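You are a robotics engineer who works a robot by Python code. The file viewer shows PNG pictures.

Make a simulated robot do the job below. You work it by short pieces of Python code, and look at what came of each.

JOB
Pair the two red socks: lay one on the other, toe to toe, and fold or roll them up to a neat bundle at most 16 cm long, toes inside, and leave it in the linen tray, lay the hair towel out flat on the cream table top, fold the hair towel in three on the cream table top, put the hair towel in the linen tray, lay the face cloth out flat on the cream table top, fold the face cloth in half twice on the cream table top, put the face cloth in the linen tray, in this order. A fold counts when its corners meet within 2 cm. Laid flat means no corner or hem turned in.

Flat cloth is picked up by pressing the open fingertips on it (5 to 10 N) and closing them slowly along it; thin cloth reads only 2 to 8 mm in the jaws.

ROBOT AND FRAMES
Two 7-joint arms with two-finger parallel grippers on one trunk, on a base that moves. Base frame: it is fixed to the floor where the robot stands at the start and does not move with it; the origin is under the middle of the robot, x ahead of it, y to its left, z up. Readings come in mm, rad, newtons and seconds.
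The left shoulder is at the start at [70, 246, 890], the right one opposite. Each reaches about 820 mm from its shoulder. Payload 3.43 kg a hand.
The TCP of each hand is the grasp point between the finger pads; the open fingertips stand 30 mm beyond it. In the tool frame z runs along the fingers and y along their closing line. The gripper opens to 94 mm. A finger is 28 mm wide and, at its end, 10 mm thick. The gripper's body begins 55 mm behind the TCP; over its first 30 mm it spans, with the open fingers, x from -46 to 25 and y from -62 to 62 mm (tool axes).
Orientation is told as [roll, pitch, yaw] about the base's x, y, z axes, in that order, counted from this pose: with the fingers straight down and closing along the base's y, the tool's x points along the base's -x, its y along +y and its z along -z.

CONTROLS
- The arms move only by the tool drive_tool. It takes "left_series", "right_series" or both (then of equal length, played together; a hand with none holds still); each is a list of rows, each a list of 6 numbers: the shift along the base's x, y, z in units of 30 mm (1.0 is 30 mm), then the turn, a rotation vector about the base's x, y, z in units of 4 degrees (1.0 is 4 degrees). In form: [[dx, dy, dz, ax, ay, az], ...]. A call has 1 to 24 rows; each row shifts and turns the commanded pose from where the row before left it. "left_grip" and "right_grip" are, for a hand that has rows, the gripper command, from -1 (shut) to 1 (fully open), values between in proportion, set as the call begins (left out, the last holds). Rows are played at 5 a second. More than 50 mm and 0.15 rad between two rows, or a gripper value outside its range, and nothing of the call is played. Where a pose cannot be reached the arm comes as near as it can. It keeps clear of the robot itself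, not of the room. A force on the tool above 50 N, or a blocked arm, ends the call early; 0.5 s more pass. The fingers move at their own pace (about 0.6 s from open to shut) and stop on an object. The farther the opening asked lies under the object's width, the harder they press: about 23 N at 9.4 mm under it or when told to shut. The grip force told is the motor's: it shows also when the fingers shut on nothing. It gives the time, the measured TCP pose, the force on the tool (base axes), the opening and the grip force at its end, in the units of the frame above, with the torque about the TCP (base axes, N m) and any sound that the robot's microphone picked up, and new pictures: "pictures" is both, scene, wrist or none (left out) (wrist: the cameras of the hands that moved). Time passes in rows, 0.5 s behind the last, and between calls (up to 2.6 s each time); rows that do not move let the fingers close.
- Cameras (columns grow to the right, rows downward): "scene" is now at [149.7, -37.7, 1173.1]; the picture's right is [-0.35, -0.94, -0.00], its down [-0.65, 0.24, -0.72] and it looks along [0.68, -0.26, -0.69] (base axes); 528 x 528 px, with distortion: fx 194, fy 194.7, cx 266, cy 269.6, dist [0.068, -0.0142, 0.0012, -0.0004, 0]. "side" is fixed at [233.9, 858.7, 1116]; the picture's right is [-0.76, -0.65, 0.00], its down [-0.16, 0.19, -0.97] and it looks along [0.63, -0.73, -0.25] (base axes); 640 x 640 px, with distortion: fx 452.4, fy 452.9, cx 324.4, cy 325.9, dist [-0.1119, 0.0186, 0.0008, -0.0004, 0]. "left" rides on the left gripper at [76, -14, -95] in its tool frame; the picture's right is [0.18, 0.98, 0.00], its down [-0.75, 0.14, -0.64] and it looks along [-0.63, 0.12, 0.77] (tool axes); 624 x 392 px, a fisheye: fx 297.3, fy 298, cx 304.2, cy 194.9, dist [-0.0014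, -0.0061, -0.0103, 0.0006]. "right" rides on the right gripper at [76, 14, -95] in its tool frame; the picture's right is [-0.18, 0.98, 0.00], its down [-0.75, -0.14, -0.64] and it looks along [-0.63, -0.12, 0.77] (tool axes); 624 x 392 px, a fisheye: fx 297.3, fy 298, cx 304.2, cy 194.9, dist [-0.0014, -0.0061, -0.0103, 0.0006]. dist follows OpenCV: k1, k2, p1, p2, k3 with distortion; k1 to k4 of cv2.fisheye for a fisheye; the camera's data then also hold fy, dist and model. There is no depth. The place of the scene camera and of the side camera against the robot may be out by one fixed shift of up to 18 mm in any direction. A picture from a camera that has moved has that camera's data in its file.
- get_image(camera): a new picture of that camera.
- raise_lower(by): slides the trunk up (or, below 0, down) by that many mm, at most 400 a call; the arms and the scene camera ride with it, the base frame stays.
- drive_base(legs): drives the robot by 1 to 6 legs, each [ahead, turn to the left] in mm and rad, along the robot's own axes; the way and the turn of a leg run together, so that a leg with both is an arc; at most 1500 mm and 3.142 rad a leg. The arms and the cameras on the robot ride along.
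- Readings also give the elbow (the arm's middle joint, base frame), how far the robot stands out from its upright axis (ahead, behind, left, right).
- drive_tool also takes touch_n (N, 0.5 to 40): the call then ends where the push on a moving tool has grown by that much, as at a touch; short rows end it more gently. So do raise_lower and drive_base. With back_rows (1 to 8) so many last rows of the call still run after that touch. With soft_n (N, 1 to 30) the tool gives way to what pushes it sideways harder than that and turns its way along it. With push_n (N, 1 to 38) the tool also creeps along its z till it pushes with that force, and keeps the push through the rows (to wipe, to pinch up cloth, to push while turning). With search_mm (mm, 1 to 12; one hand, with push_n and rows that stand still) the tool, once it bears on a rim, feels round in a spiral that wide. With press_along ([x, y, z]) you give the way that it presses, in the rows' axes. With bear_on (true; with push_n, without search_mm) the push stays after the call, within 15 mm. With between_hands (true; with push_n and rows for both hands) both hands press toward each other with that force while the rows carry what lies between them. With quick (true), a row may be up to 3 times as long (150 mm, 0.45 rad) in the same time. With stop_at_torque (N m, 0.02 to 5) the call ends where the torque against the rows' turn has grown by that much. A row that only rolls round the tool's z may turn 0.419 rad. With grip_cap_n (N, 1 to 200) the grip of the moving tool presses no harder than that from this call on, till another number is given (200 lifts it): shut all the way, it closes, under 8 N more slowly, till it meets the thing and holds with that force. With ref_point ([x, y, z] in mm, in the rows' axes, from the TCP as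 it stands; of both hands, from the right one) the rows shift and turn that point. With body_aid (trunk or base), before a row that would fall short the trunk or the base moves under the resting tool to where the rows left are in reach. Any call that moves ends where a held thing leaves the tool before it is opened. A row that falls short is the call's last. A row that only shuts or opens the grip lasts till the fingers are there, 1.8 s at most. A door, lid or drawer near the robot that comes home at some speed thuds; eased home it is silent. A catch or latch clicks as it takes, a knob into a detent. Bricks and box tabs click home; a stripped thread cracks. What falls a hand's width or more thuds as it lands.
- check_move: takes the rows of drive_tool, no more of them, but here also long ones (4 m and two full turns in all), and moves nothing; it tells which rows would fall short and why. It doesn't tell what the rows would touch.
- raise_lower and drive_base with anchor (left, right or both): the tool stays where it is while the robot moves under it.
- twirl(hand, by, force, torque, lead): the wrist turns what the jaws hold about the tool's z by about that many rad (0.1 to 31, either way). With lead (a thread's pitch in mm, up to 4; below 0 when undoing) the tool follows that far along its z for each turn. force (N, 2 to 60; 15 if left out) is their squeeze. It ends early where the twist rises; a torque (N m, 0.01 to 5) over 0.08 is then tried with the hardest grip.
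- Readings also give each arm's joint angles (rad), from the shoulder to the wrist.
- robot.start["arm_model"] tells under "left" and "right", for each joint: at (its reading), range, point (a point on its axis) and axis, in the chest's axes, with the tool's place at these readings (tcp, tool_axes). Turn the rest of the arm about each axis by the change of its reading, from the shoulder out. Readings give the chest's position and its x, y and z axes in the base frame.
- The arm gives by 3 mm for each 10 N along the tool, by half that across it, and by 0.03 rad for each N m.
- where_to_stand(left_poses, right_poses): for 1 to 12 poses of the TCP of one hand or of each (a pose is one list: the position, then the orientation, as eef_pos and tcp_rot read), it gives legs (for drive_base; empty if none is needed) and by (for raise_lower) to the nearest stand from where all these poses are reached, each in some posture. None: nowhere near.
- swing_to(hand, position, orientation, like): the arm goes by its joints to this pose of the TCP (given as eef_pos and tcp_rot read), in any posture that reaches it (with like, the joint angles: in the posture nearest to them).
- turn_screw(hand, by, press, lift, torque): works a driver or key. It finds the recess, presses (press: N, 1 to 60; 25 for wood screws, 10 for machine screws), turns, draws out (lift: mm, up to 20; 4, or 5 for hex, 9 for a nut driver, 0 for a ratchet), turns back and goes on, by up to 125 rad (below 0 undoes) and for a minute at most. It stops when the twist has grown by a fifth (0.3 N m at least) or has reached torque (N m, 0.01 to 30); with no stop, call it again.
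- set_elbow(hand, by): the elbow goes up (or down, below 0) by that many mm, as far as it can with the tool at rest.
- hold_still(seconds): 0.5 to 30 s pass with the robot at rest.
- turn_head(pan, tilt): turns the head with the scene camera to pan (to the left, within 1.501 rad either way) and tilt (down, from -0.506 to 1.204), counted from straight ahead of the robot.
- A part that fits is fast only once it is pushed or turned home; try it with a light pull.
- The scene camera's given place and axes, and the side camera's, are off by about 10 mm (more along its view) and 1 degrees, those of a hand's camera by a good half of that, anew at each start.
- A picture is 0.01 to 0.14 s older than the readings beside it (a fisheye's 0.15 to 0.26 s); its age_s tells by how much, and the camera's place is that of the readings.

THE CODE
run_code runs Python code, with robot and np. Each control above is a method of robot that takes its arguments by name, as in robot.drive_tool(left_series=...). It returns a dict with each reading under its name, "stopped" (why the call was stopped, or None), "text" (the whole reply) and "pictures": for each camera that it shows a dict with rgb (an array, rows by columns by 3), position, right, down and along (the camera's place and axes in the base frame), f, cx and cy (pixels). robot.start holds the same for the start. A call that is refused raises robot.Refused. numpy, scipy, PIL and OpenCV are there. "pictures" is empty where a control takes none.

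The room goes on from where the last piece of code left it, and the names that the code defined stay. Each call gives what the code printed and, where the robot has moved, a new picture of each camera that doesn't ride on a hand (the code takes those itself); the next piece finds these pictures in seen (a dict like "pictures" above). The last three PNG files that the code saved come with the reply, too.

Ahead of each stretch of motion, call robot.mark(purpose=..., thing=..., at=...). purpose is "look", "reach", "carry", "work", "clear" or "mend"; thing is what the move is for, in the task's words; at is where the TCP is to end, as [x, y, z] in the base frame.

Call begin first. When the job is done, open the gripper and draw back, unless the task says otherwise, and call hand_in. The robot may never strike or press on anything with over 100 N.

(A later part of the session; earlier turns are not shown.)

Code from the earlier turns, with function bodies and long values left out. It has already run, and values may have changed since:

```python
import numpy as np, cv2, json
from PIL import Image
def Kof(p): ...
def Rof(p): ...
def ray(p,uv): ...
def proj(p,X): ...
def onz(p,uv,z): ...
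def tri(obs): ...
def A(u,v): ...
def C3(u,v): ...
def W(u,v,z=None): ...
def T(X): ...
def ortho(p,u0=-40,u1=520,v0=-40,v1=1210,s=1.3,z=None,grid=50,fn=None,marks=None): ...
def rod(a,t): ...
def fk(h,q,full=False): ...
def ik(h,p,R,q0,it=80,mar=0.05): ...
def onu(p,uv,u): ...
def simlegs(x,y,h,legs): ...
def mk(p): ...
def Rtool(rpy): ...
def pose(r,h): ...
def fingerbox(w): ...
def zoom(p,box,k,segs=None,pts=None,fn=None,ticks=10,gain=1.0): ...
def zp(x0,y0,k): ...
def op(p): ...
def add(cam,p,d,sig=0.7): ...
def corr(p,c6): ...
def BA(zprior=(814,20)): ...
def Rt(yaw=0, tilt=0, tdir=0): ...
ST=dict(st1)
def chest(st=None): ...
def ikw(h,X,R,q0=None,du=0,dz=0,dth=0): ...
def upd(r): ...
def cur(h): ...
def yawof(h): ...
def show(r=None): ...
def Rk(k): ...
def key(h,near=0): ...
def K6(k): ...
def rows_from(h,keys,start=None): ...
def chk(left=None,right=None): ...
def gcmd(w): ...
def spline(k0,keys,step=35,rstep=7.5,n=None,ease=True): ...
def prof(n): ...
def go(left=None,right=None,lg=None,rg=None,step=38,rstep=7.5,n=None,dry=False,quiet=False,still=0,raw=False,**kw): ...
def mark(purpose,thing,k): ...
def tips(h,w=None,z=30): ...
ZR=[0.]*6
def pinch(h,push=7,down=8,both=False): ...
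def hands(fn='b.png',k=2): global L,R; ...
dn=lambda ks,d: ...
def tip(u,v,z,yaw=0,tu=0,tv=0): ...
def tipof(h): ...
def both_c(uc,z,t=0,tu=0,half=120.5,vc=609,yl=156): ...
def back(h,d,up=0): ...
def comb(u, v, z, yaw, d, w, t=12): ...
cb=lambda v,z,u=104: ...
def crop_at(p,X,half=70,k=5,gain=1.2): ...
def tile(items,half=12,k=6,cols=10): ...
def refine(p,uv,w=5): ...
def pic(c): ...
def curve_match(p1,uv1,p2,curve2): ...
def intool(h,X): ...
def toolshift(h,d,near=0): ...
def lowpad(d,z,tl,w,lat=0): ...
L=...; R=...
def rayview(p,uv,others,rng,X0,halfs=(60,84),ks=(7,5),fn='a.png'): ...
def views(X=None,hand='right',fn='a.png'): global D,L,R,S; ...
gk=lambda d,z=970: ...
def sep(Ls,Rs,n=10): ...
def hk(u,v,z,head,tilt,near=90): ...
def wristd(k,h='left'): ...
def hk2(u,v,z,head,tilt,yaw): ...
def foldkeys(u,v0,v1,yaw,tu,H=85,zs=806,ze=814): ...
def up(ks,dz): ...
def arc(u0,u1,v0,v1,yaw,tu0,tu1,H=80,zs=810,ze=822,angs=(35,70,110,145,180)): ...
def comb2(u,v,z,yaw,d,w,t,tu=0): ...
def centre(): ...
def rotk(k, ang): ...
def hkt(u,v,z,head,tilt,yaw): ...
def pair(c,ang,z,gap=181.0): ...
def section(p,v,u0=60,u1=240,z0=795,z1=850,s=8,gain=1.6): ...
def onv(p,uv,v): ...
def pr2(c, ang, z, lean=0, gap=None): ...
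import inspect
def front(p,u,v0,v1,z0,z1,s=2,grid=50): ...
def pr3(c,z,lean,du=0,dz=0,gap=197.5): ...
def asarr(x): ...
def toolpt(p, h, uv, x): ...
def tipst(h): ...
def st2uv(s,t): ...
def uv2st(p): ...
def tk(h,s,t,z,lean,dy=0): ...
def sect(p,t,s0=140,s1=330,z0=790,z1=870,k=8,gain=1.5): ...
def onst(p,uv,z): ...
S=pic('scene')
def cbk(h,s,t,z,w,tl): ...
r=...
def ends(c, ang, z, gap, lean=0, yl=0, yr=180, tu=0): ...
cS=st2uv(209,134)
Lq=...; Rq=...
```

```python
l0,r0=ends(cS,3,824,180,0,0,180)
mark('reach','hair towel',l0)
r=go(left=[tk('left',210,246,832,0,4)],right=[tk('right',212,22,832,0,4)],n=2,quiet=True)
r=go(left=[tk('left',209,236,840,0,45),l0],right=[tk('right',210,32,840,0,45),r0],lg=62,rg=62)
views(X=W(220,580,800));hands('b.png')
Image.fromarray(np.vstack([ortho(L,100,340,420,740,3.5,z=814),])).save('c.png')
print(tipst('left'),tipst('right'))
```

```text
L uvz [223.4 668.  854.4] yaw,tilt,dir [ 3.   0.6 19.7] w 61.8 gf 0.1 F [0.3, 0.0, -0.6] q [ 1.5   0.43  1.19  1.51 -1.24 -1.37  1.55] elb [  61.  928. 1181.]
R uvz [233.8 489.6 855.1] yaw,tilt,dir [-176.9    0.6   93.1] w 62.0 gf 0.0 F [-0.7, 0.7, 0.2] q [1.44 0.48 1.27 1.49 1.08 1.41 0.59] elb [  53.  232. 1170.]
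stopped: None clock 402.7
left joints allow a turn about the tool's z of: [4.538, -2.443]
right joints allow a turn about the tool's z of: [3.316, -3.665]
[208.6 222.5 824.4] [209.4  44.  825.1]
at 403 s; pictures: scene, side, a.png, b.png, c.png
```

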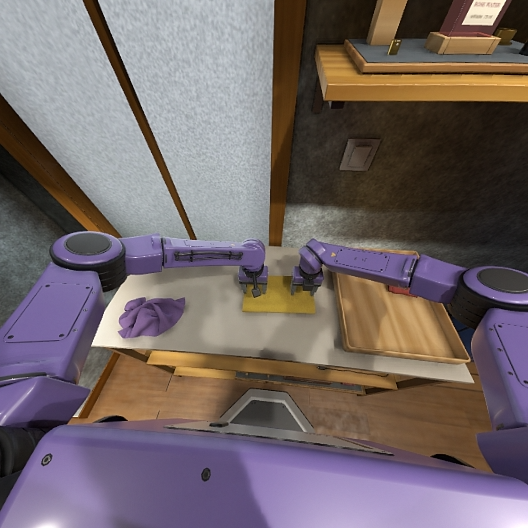

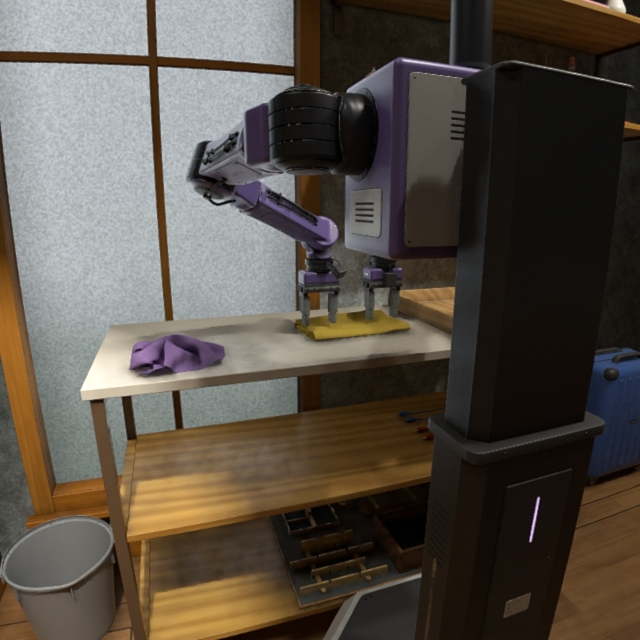

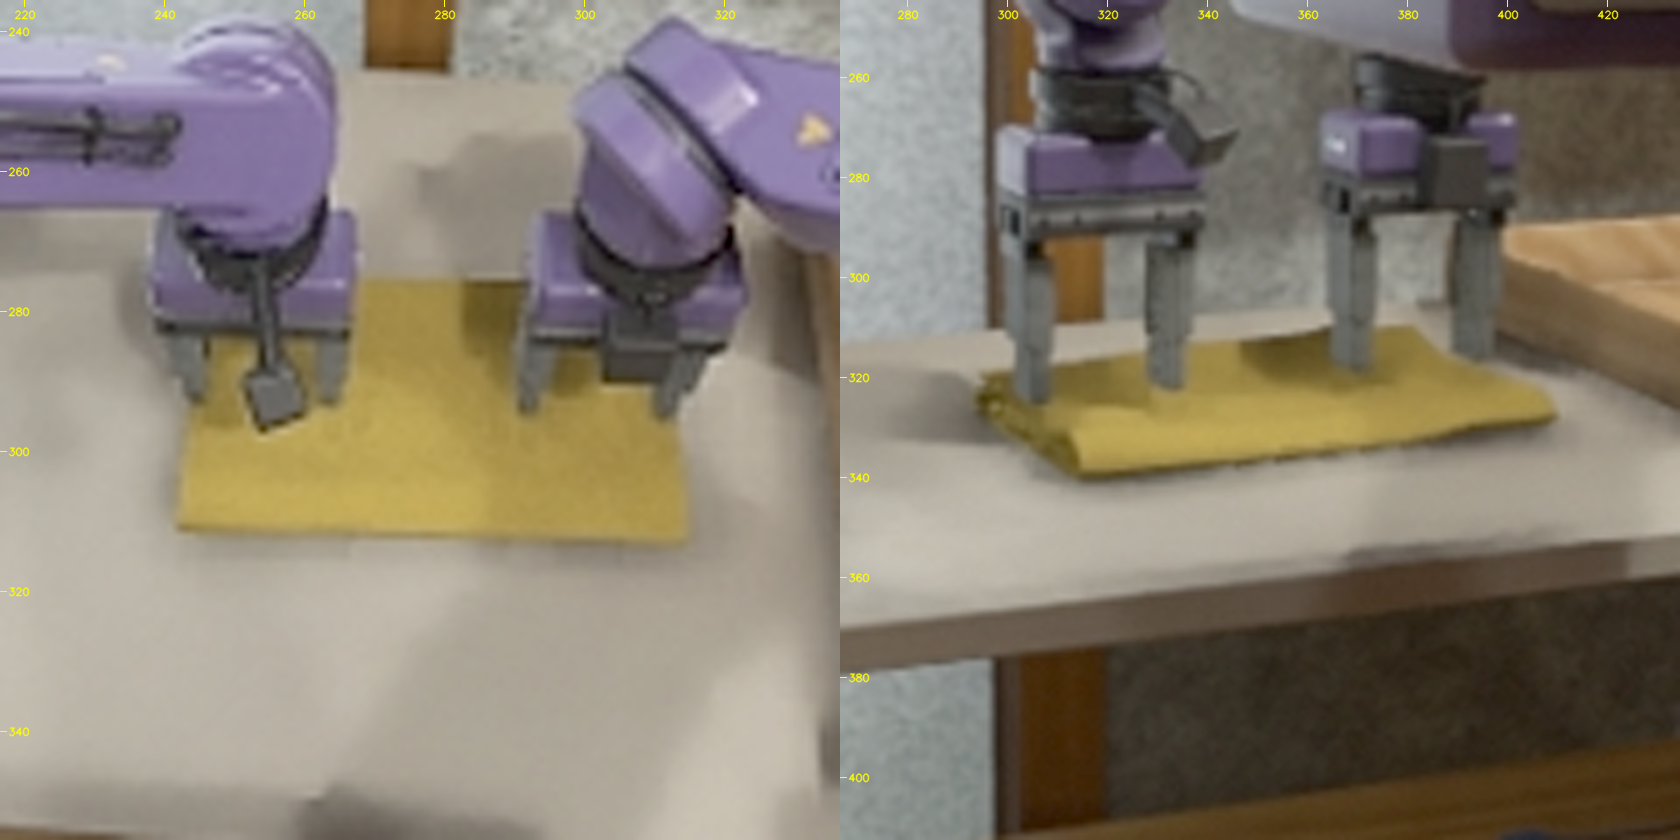

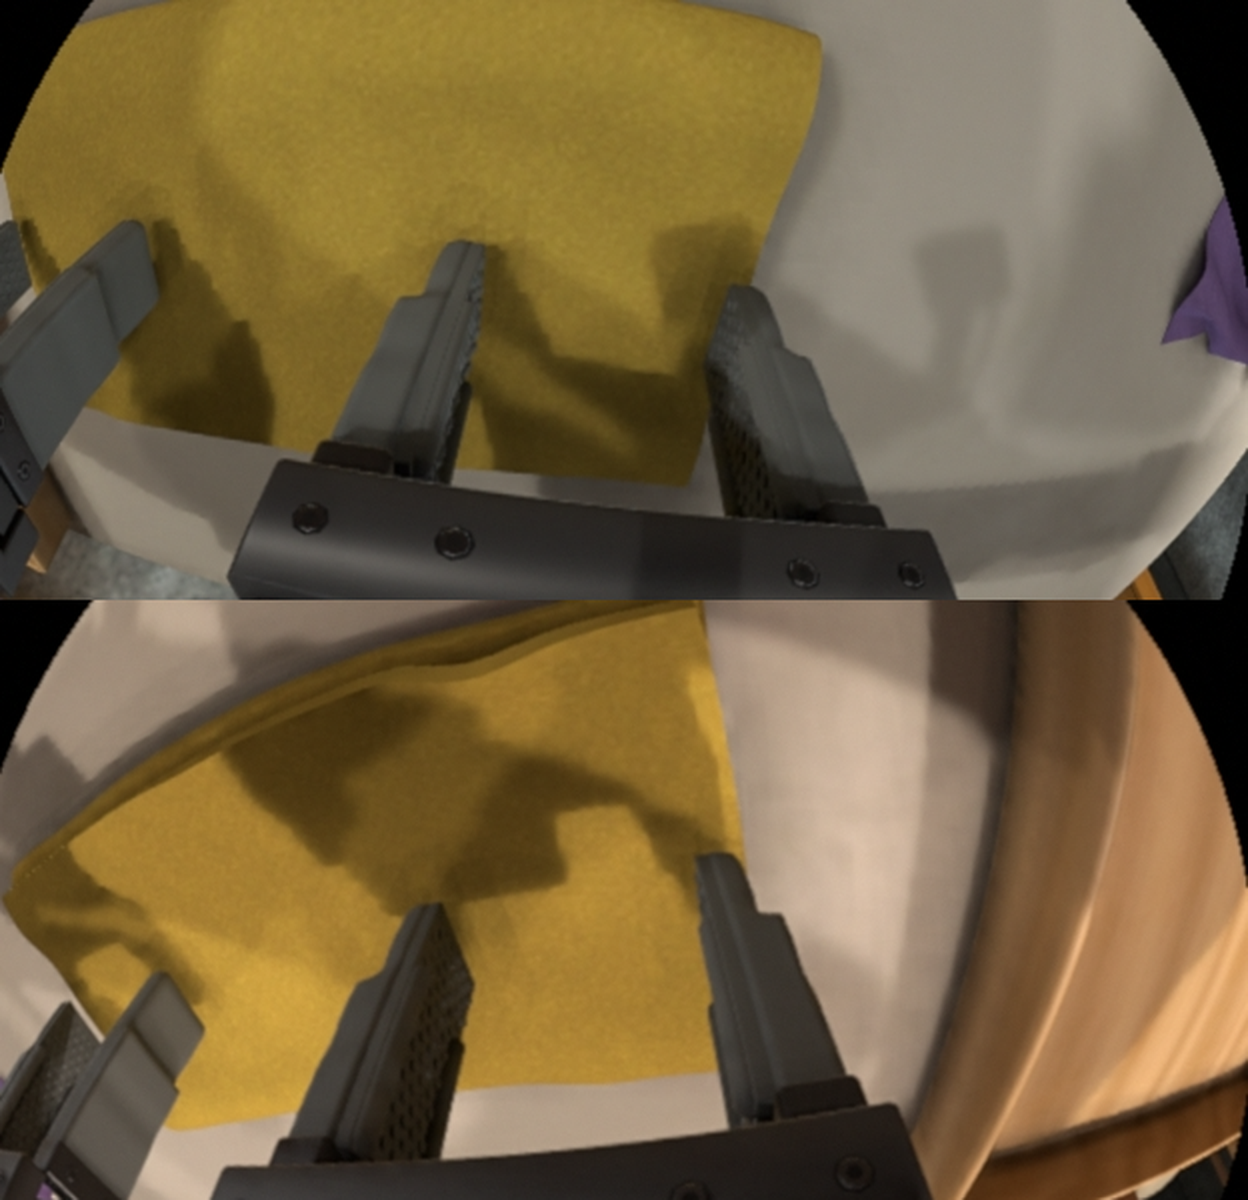

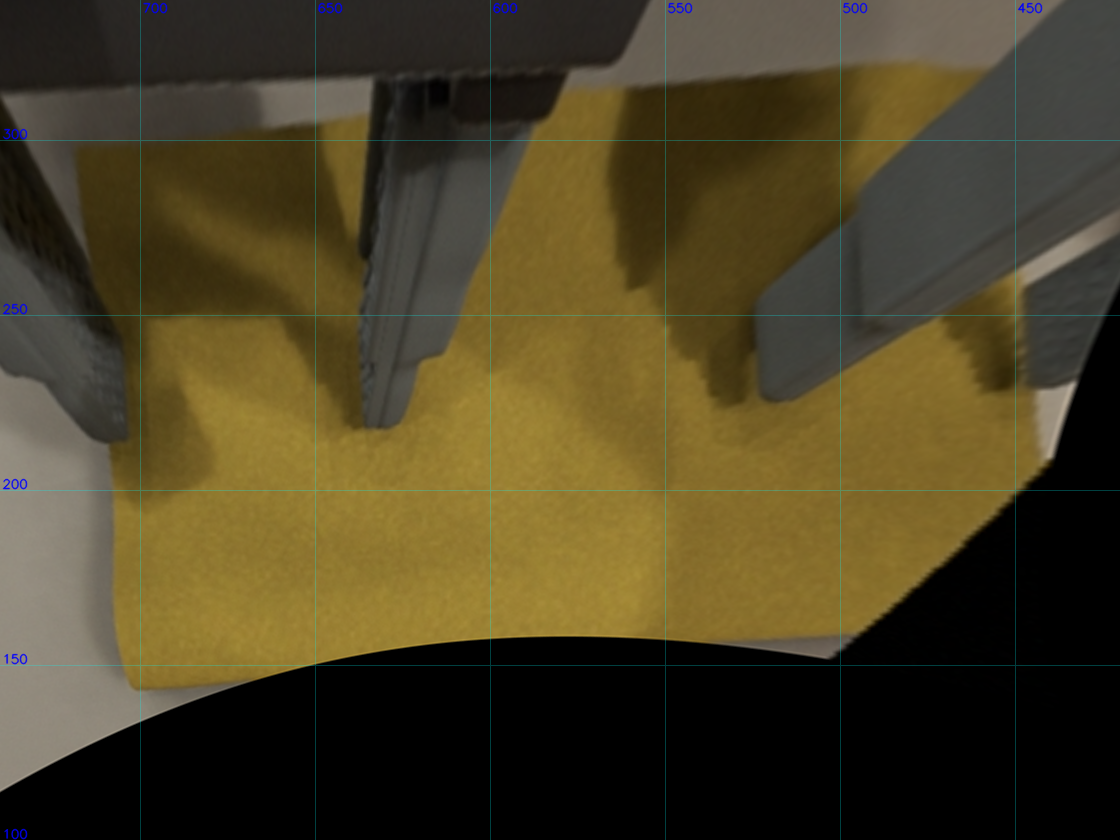

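```python
def relrows(h,moves,ang):
    # moves: cumulative (inward mm, inward lean deg, dz) about the fingertips
    a_=np.radians(ang);s_=np.array([-np.sin(a_),np.cos(a_)])*(-1 if h=='left' else 1)
    k0=key(h,0 if h=='left' else 180);P,Rm_=cur(h);t0=T(P+30*Rm_[:,2])
    return rows_from(h,[K6(tip(*(t0[:2]+d_*s_),t0[2]+dz_,k0[3],*(k0[4:]+l_*s_))) for d_,l_,dz_ in moves])
r=upd(robot.drive_tool(left_series=[[0,0,-0.1,0,0,0]]*8,right_series=[[0,0,-0.1,0,0,0]]*8,touch_n=2.5))
print(tipst('left'),tipst('right'),ST['left_wrist_force'],ST['right_wrist_force'])
mv=[(0,0,0)]*3+[(4,0,0),(8,0,0)]
rl,rr2=relrows('left',mv,3),relrows('right',mv,3)
print(np.round(rl,2))
r=upd(robot.drive_tool(left_series=rl,right_series=rr2,push_n=7,bear_on=True));show(r)
print(tipst('left'),tipst('right'))
views(X=W(220,580,800));hands('b.png')
```

```text
[209.5 223.5 813.7] [209.3  43.1 813.3] [0.7, 1.5, 2.3] [-0.2, -0.8, 2.2]
[[ 0.   -0.    0.    0.    0.    0.  ]
 [ 0.    0.    0.    0.    0.    0.  ]
 [ 0.    0.    0.    0.    0.    0.  ]
 [-0.06 -0.12  0.    0.    0.    0.  ]
 [-0.06 -0.12  0.    0.    0.    0.  ]]
L uvz [225.1 662.6 842.3] yaw,tilt,dir [ 3.   0.6 24.8] w 61.7 gf 0.1 F [0.8, 1.4, 5.8] q [ 1.48  0.39  1.17  1.47 -1.26 -1.33  1.54] elb [  65.  916. 1174.]
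R uvz [232.4 496.6 840.5] yaw,tilt,dir [-177.2    0.3   81.5] w 62.0 gf 0.0 F [-0.9, -3.1, 5.1] q [1.41 0.44 1.26 1.45 1.07 1.39 0.61] elb [  56.  241. 1163.]
stopped: None clock 406.1
left joints allow a turn about the tool's z of: [4.538, -2.443]
right joints allow a turn about the tool's z of: [3.316, -3.665]
[210.1 217.1 812.3] [208.4  50.9 810.5]
at 406 s; pictures: scene, side, a.png, b.png
```

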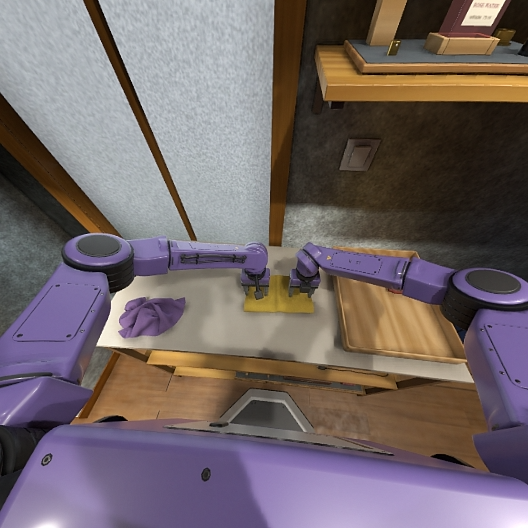

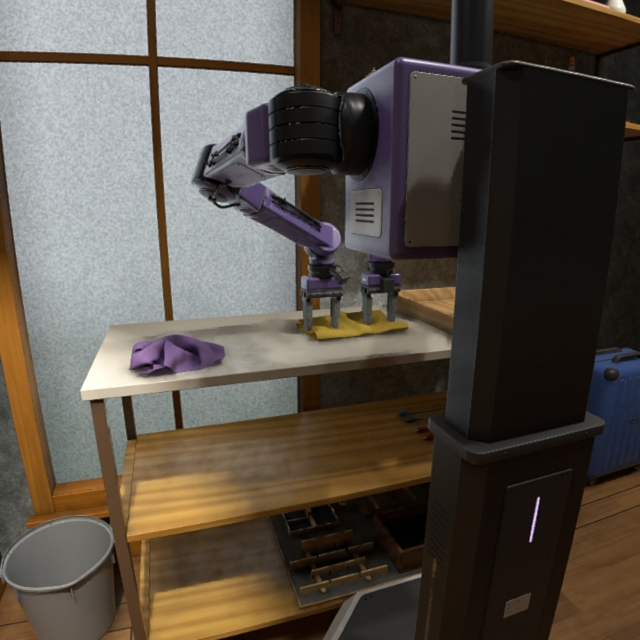

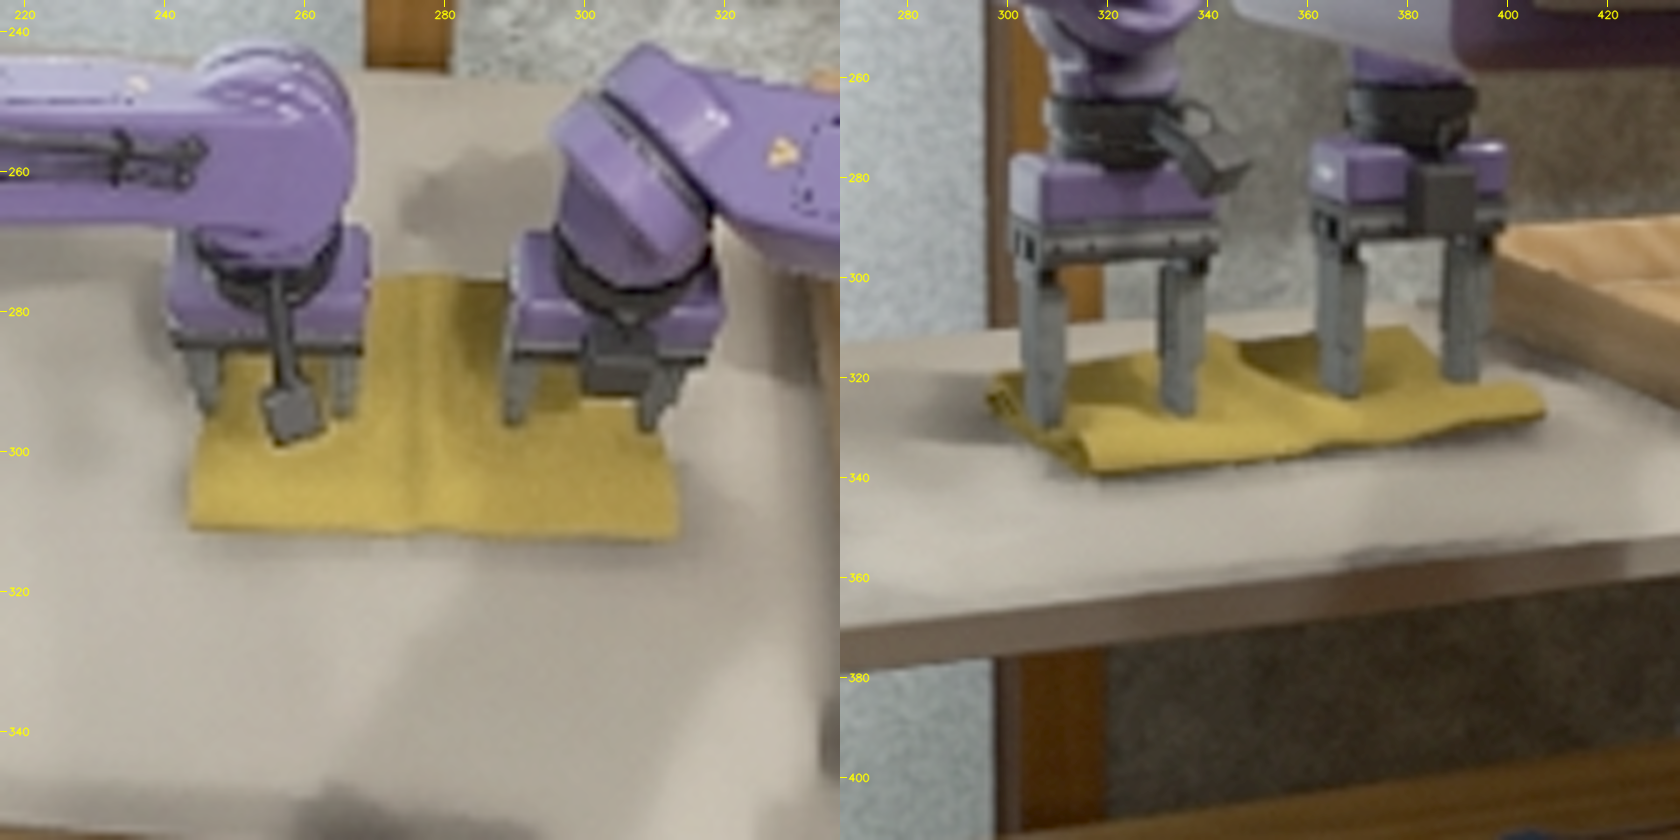

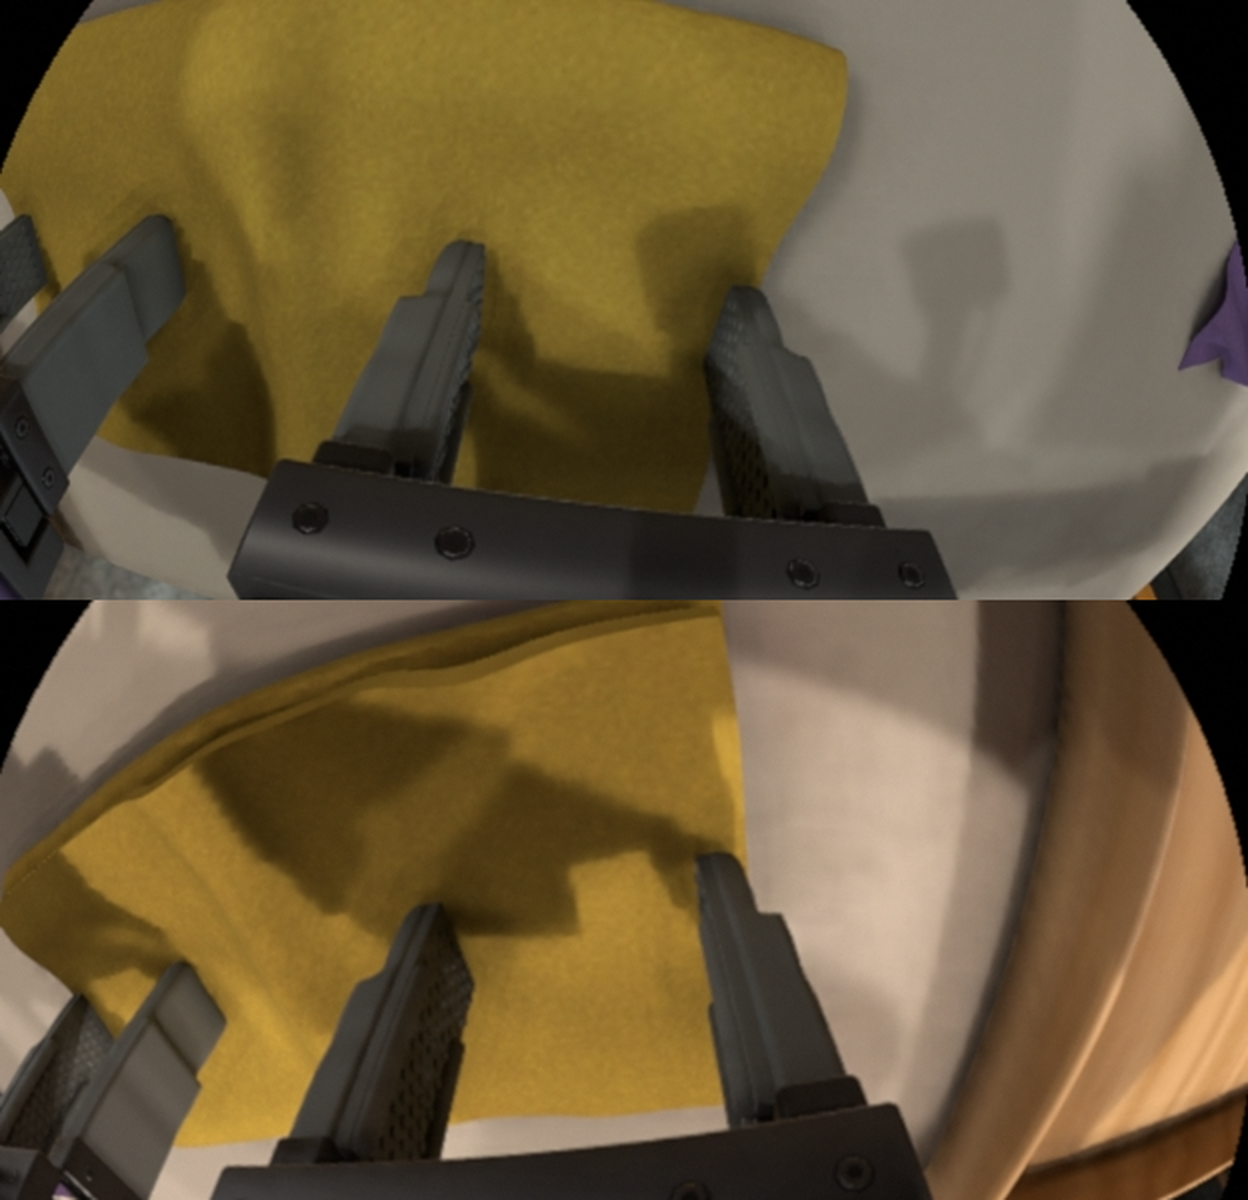

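```python
mv=[(11.5,1.5,0),(16.5,4.5,0),(16.5,6,0),(16.5,6,0),(16.5,6,0),(16.5,6,0)]
rl,rr2=relrows('left',mv,3),relrows('right',mv,3)
r=upd(robot.drive_tool(left_series=rl,right_series=rr2,left_grip=-1,right_grip=-1,push_n=7,grip_cap_n=22));show(r)
print(tipst('left'),tipst('right'))
views(X=W(220,580,800));hands('b.png')
```

```text
L uvz [224.5 648.4 842. ] yaw,tilt,dir [  3.1   5.9 -83.5] w 16.8 gf 21.1 F [0.2, -1.4, 5.7] q [ 1.46  0.41  1.2   1.48 -1.26 -1.23  1.48] elb [  60.  924. 1170.]
R uvz [230.7 510.5 841.2] yaw,tilt,dir [-176.8    6.4   89.6] w 14.0 gf 22.1 F [1.0, 0.8, 6.2] q [1.37 0.47 1.32 1.46 1.12 1.32 0.59] elb [  50.  239. 1150.]
stopped: None clock 408.5
left joints allow a turn about the tool's z of: [4.538, -2.618]
right joints allow a turn about the tool's z of: [3.142, -3.665]
[208.6 199.7 812.2] [207.6  68.  811.4]
at 408 s; pictures: scene, side, a.png, b.png
```

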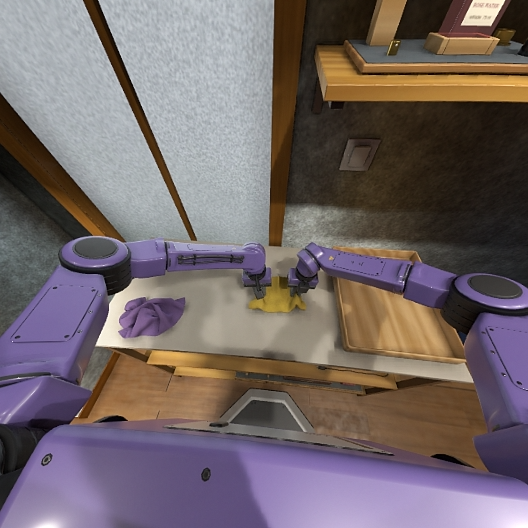

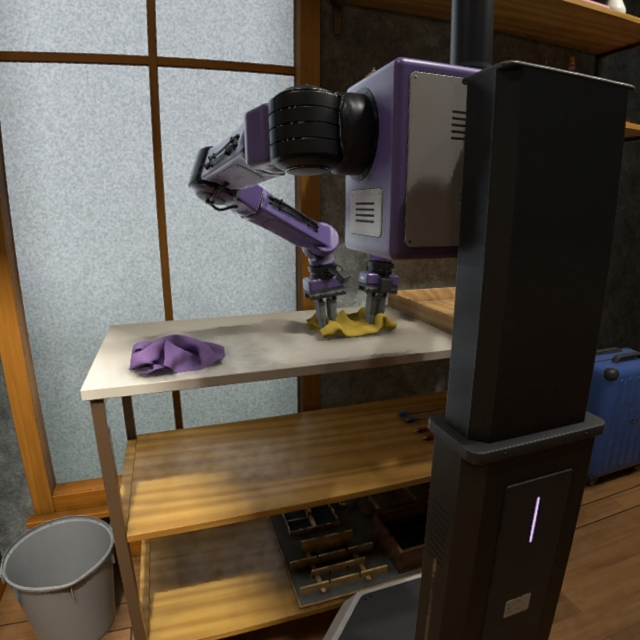

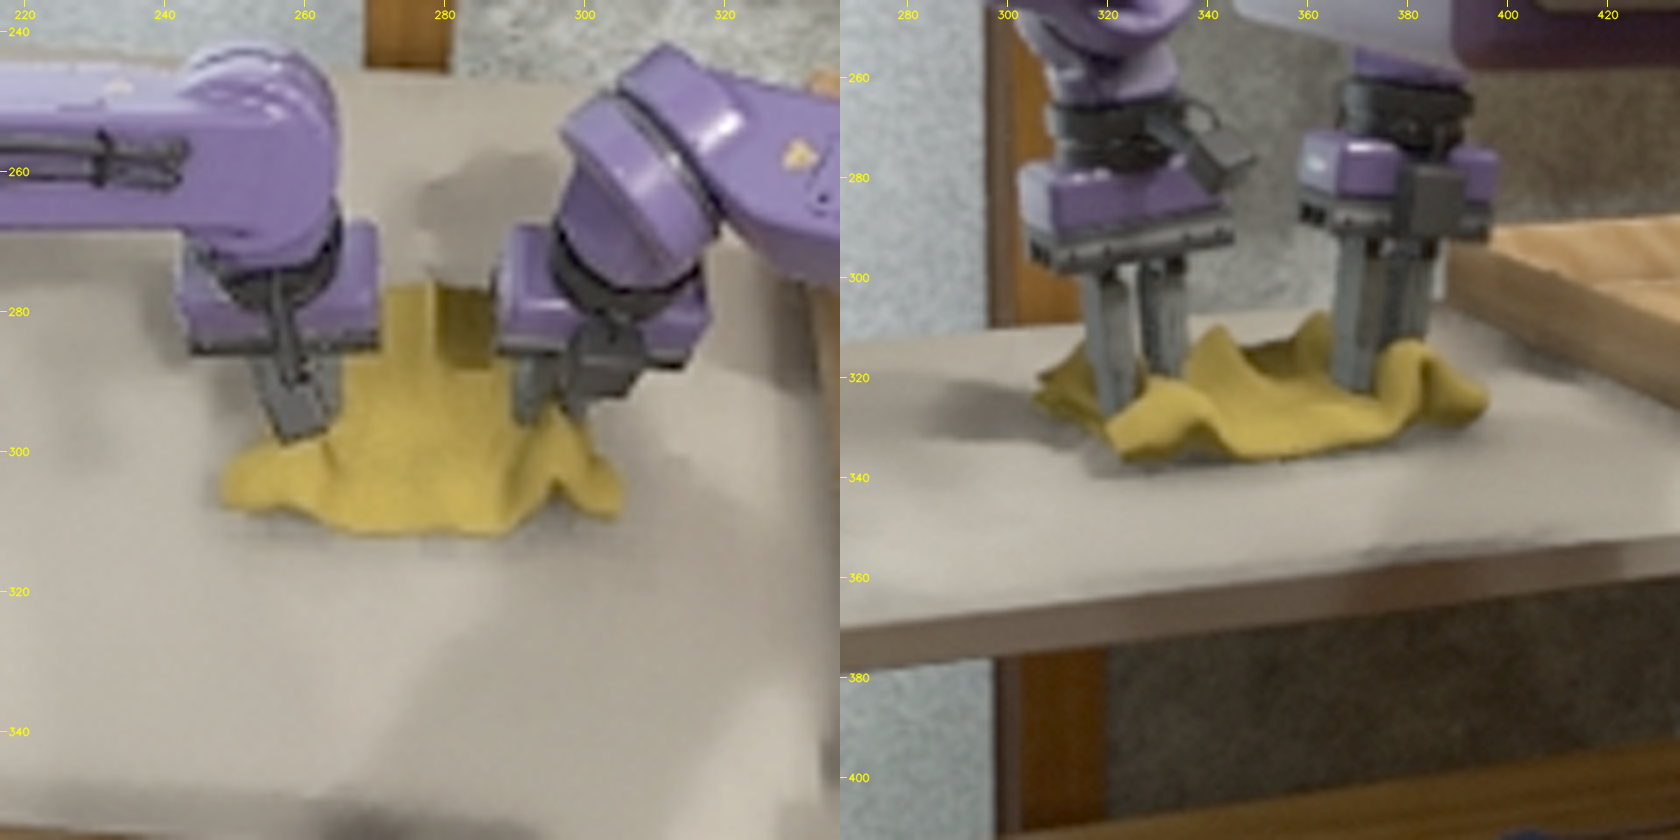

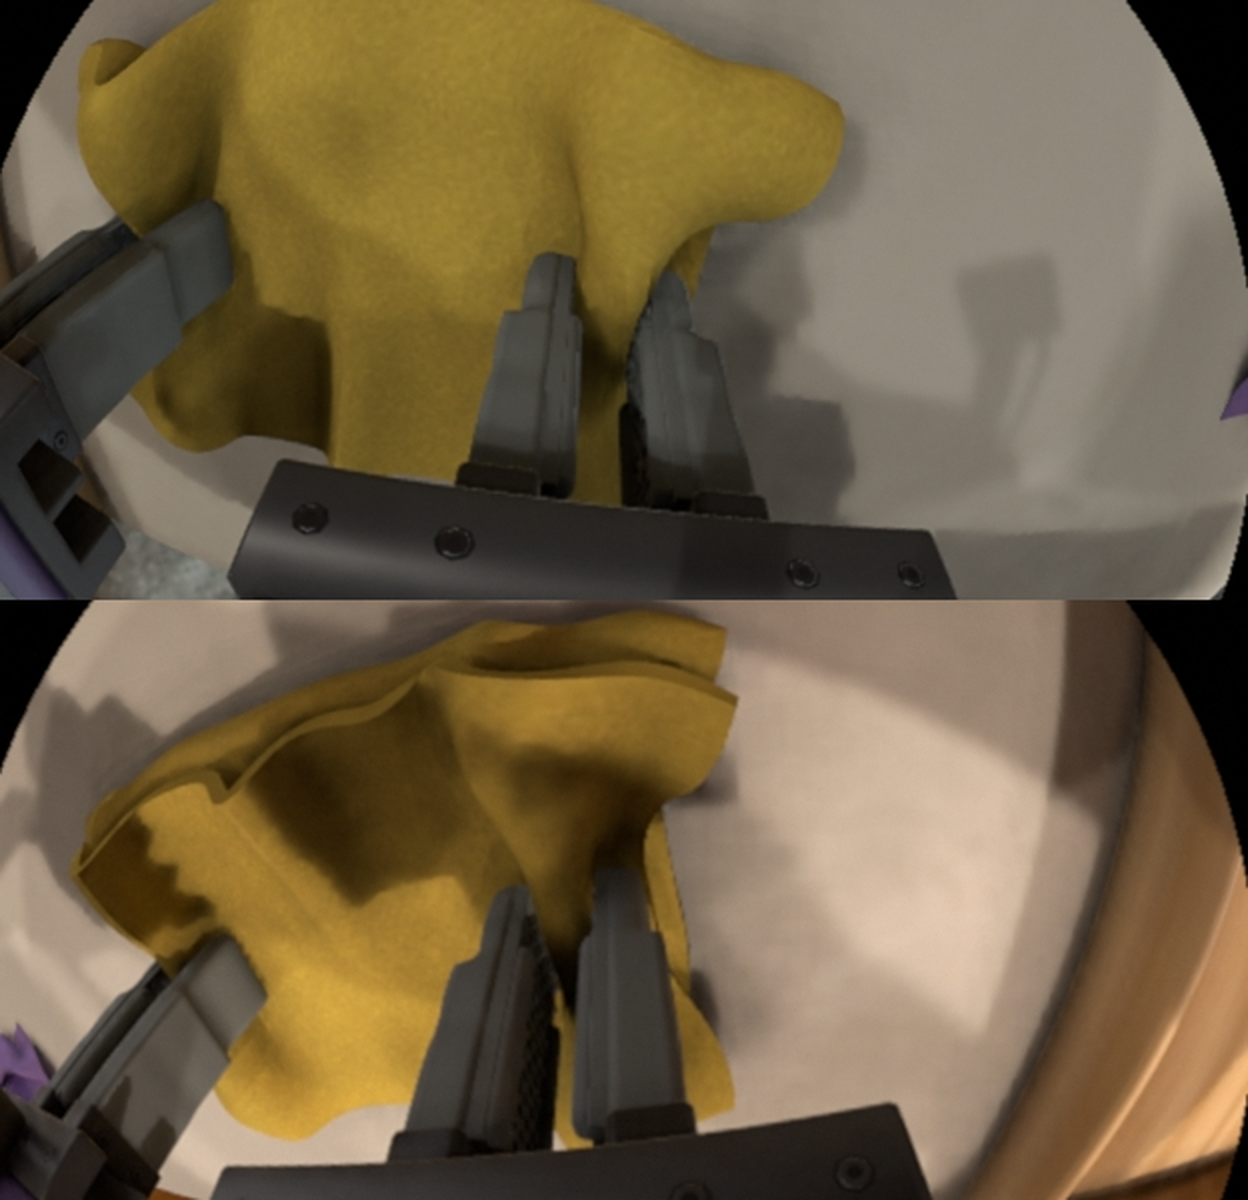

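```python
BA=-29.0
c1=np.array([227.5,579.5])
fin=ends((146,193),0,925,132,6)
kf=[rotk(fin[0],BA),rotk(fin[1],BA)];cf=(kf[0][:2]+kf[1][:2])/2;print(cf)
ps=[ends(c1,3,850,132,6),ends(c1+(cf-c1)*0.12,7,895,132,6),ends(c1+(cf-c1)*0.55,18,922,132,6),ends(cf,-BA,925,132,6)]
Lq=[p[0] for p in ps];Rq=[p[1] for p in ps]
r=go(left=Lq,right=Rq,step=20,rstep=4,dry=True)
if 'every row' in r['text']:
    mark('carry','hair towel',ends((146,193),0,819,132,6)[0])
    r=go(left=Lq[:2],right=Rq[:2],step=20,rstep=4,grip_cap_n=200)
    views(X=W(230,570,850));hands('b.png')
```

```text
[283.01174063 451.0841647 ]
14 rows: every row is in reach
L uvz [227.4 632.6 921. ] yaw,tilt,dir [  6.7   6.  -81.6] w 15.8 gf 18.8 F [-0.4, -0.5, -0.5] q [ 1.62  0.42  1.22  1.57 -1.11 -1.35  1.62] elb [  62.  927. 1216.]
R uvz [244.1 494.8 922.2] yaw,tilt,dir [-173.5    6.2   99.7] w 13.3 gf 20.8 F [1.0, 1.3, -0.4] q [1.53 0.54 1.34 1.54 1.2  1.47 0.45] elb [  50.  221. 1195.]
stopped: None clock 410.2
left joints allow a turn about the tool's z of: [4.712, -2.443]
right joints allow a turn about the tool's z of: [3.491, -3.491]
at 410 s; pictures: scene, side, a.png, b.png
```

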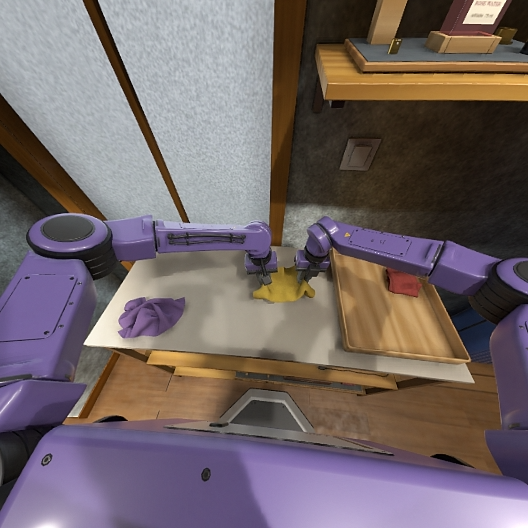

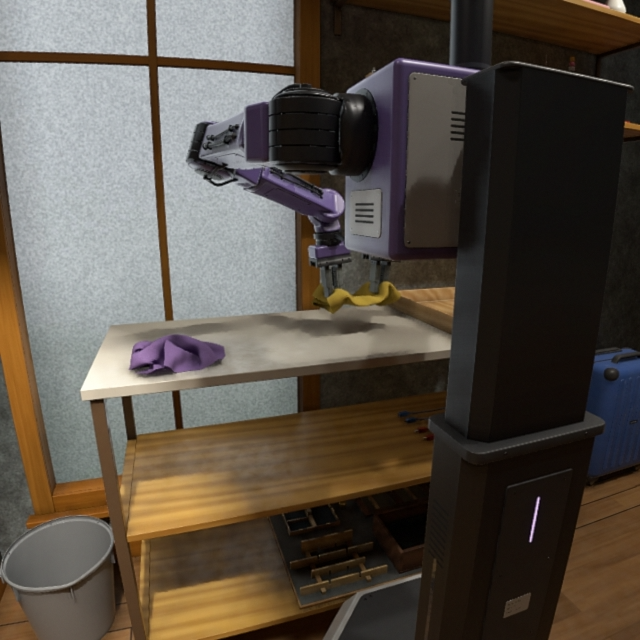

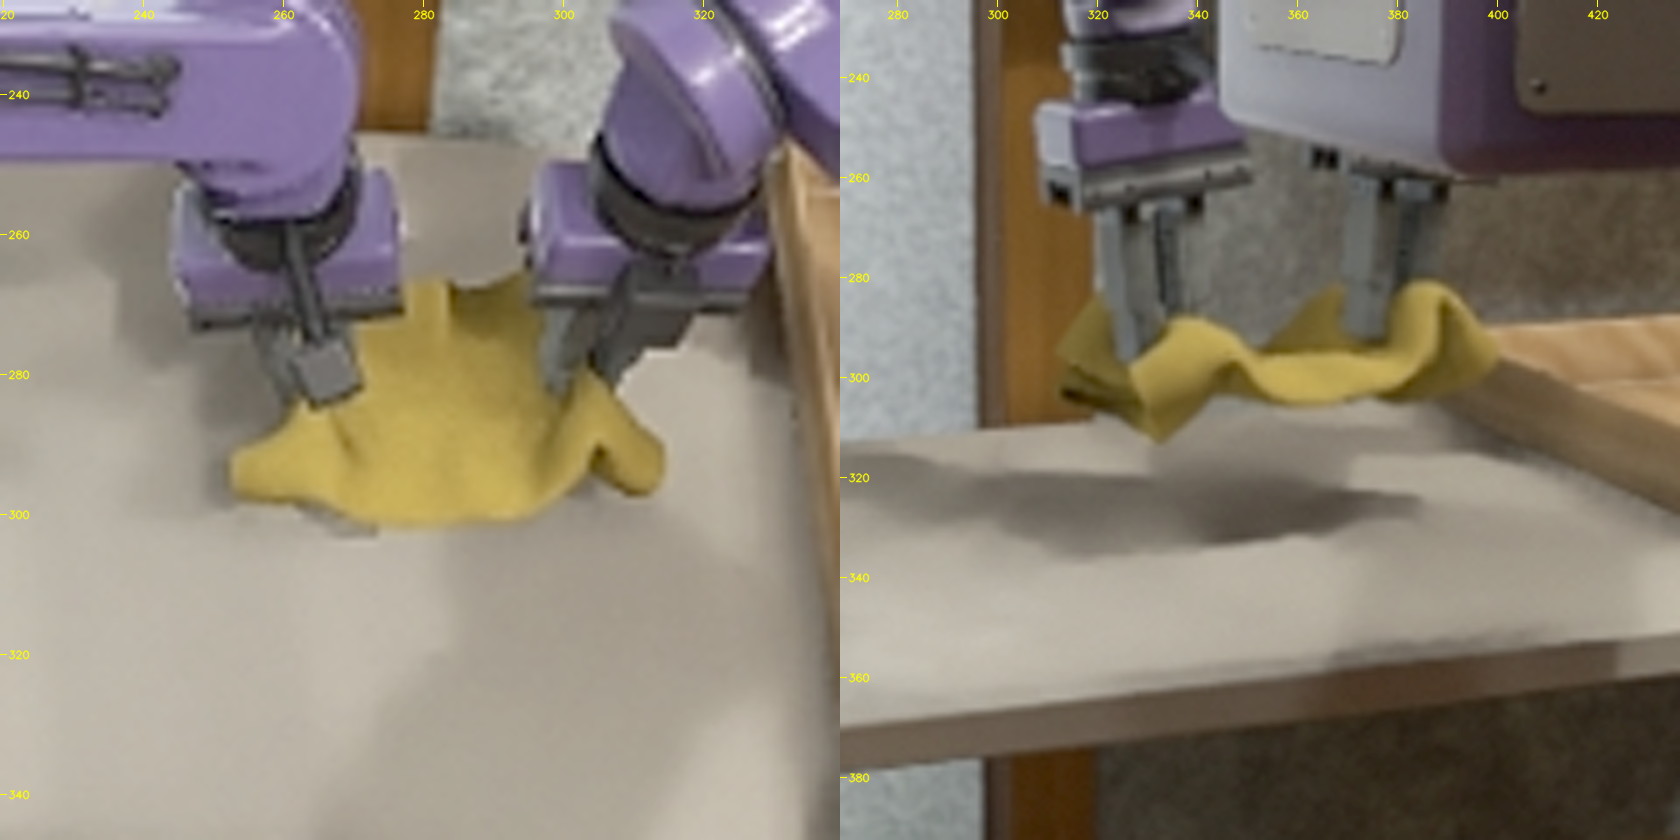

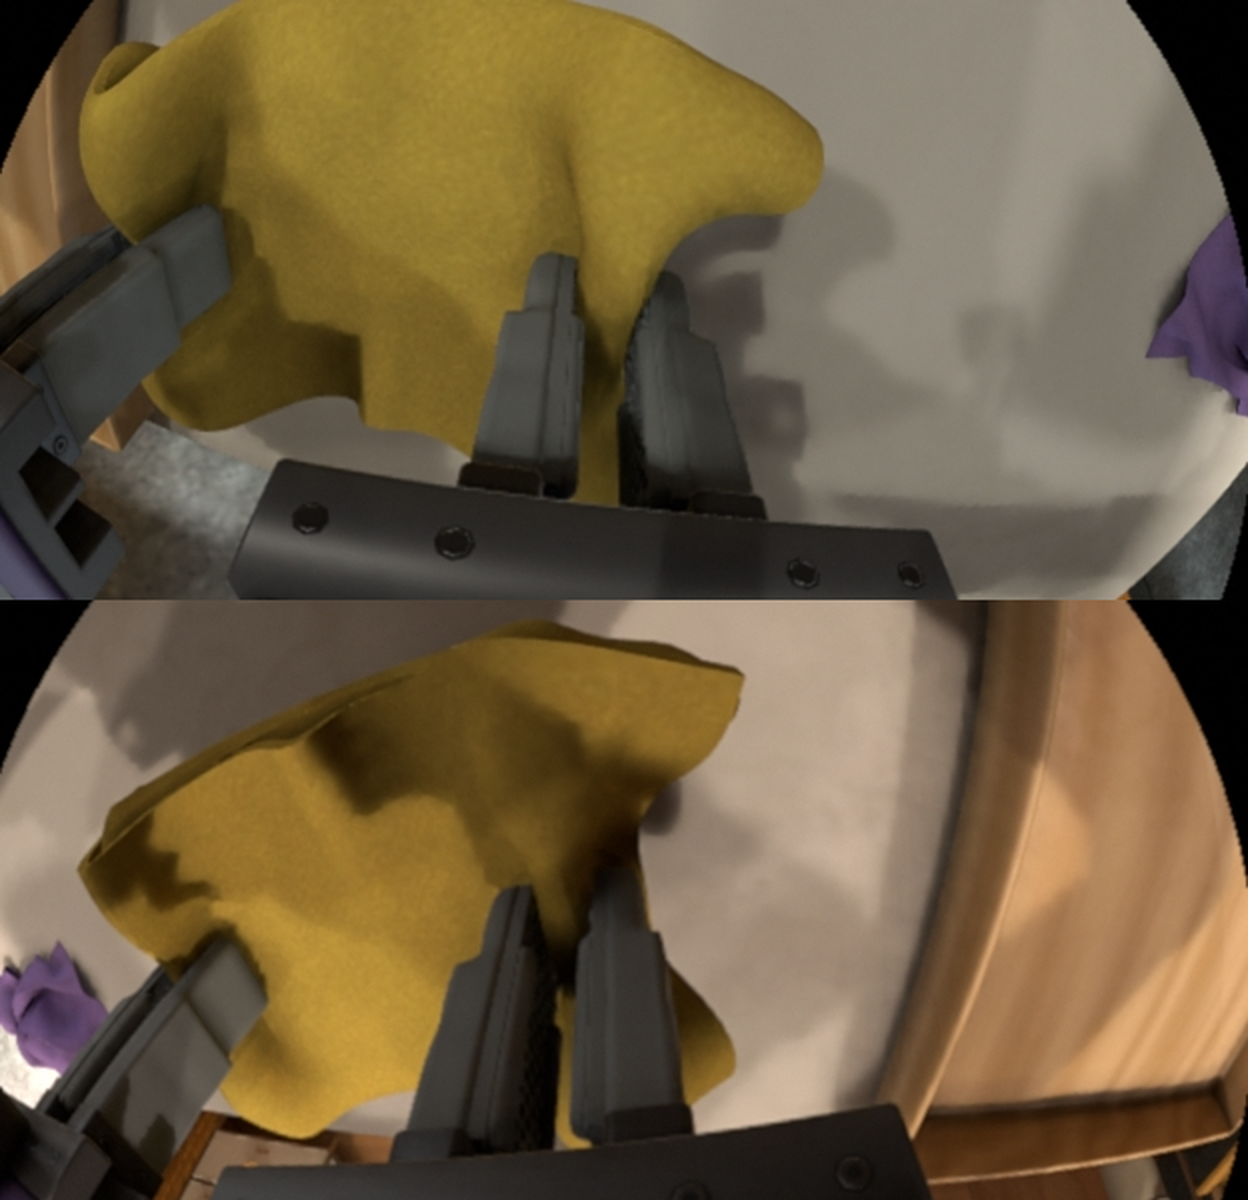

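```python
r=go(left=Lq[2:],right=Rq[2:],step=24,rstep=4,quiet=True)
r=upd(robot.drive_base(legs=[[0,np.radians(BA)]]));show(r)
views(X=W(146,193,880));hands('b.png')
print(T(cur('left')[0]+30*cur('left')[1][:,2]),T(cur('right')[0]+30*cur('right')[1][:,2]),centre())
ortho(S,0,480,0,420,2.2,848,50,'c.png');
```

```text
L uvz [145.2 262.1 955.2] yaw,tilt,dir [  0.4   6.  -91.8] w 14.8 gf 16.0 F [-1.0, -1.0, -1.2] q [ 1.66  0.02  1.23  1.19 -0.95 -1.41  2.05] elb [ 139.  606. 1224.]
R uvz [145.8 124.8 953.7] yaw,tilt,dir [-179.5    5.8   88.9] w 13.2 gf 20.0 F [0.1, 1.1, -0.2] q [ 1.62  0.58  1.29  1.23  1.33  1.58 -0.37] elb [-181.   93. 1214.]
stopped: None clock 414.6
[145.14703647 258.9797718  925.36233252] [145.81567375 127.87509653 923.85605904] (array([-282.22105067,  586.28318077]), np.float64(-29.112680545464297))
at 415 s; pictures: scene, side, a.png, b.png, c.png
```

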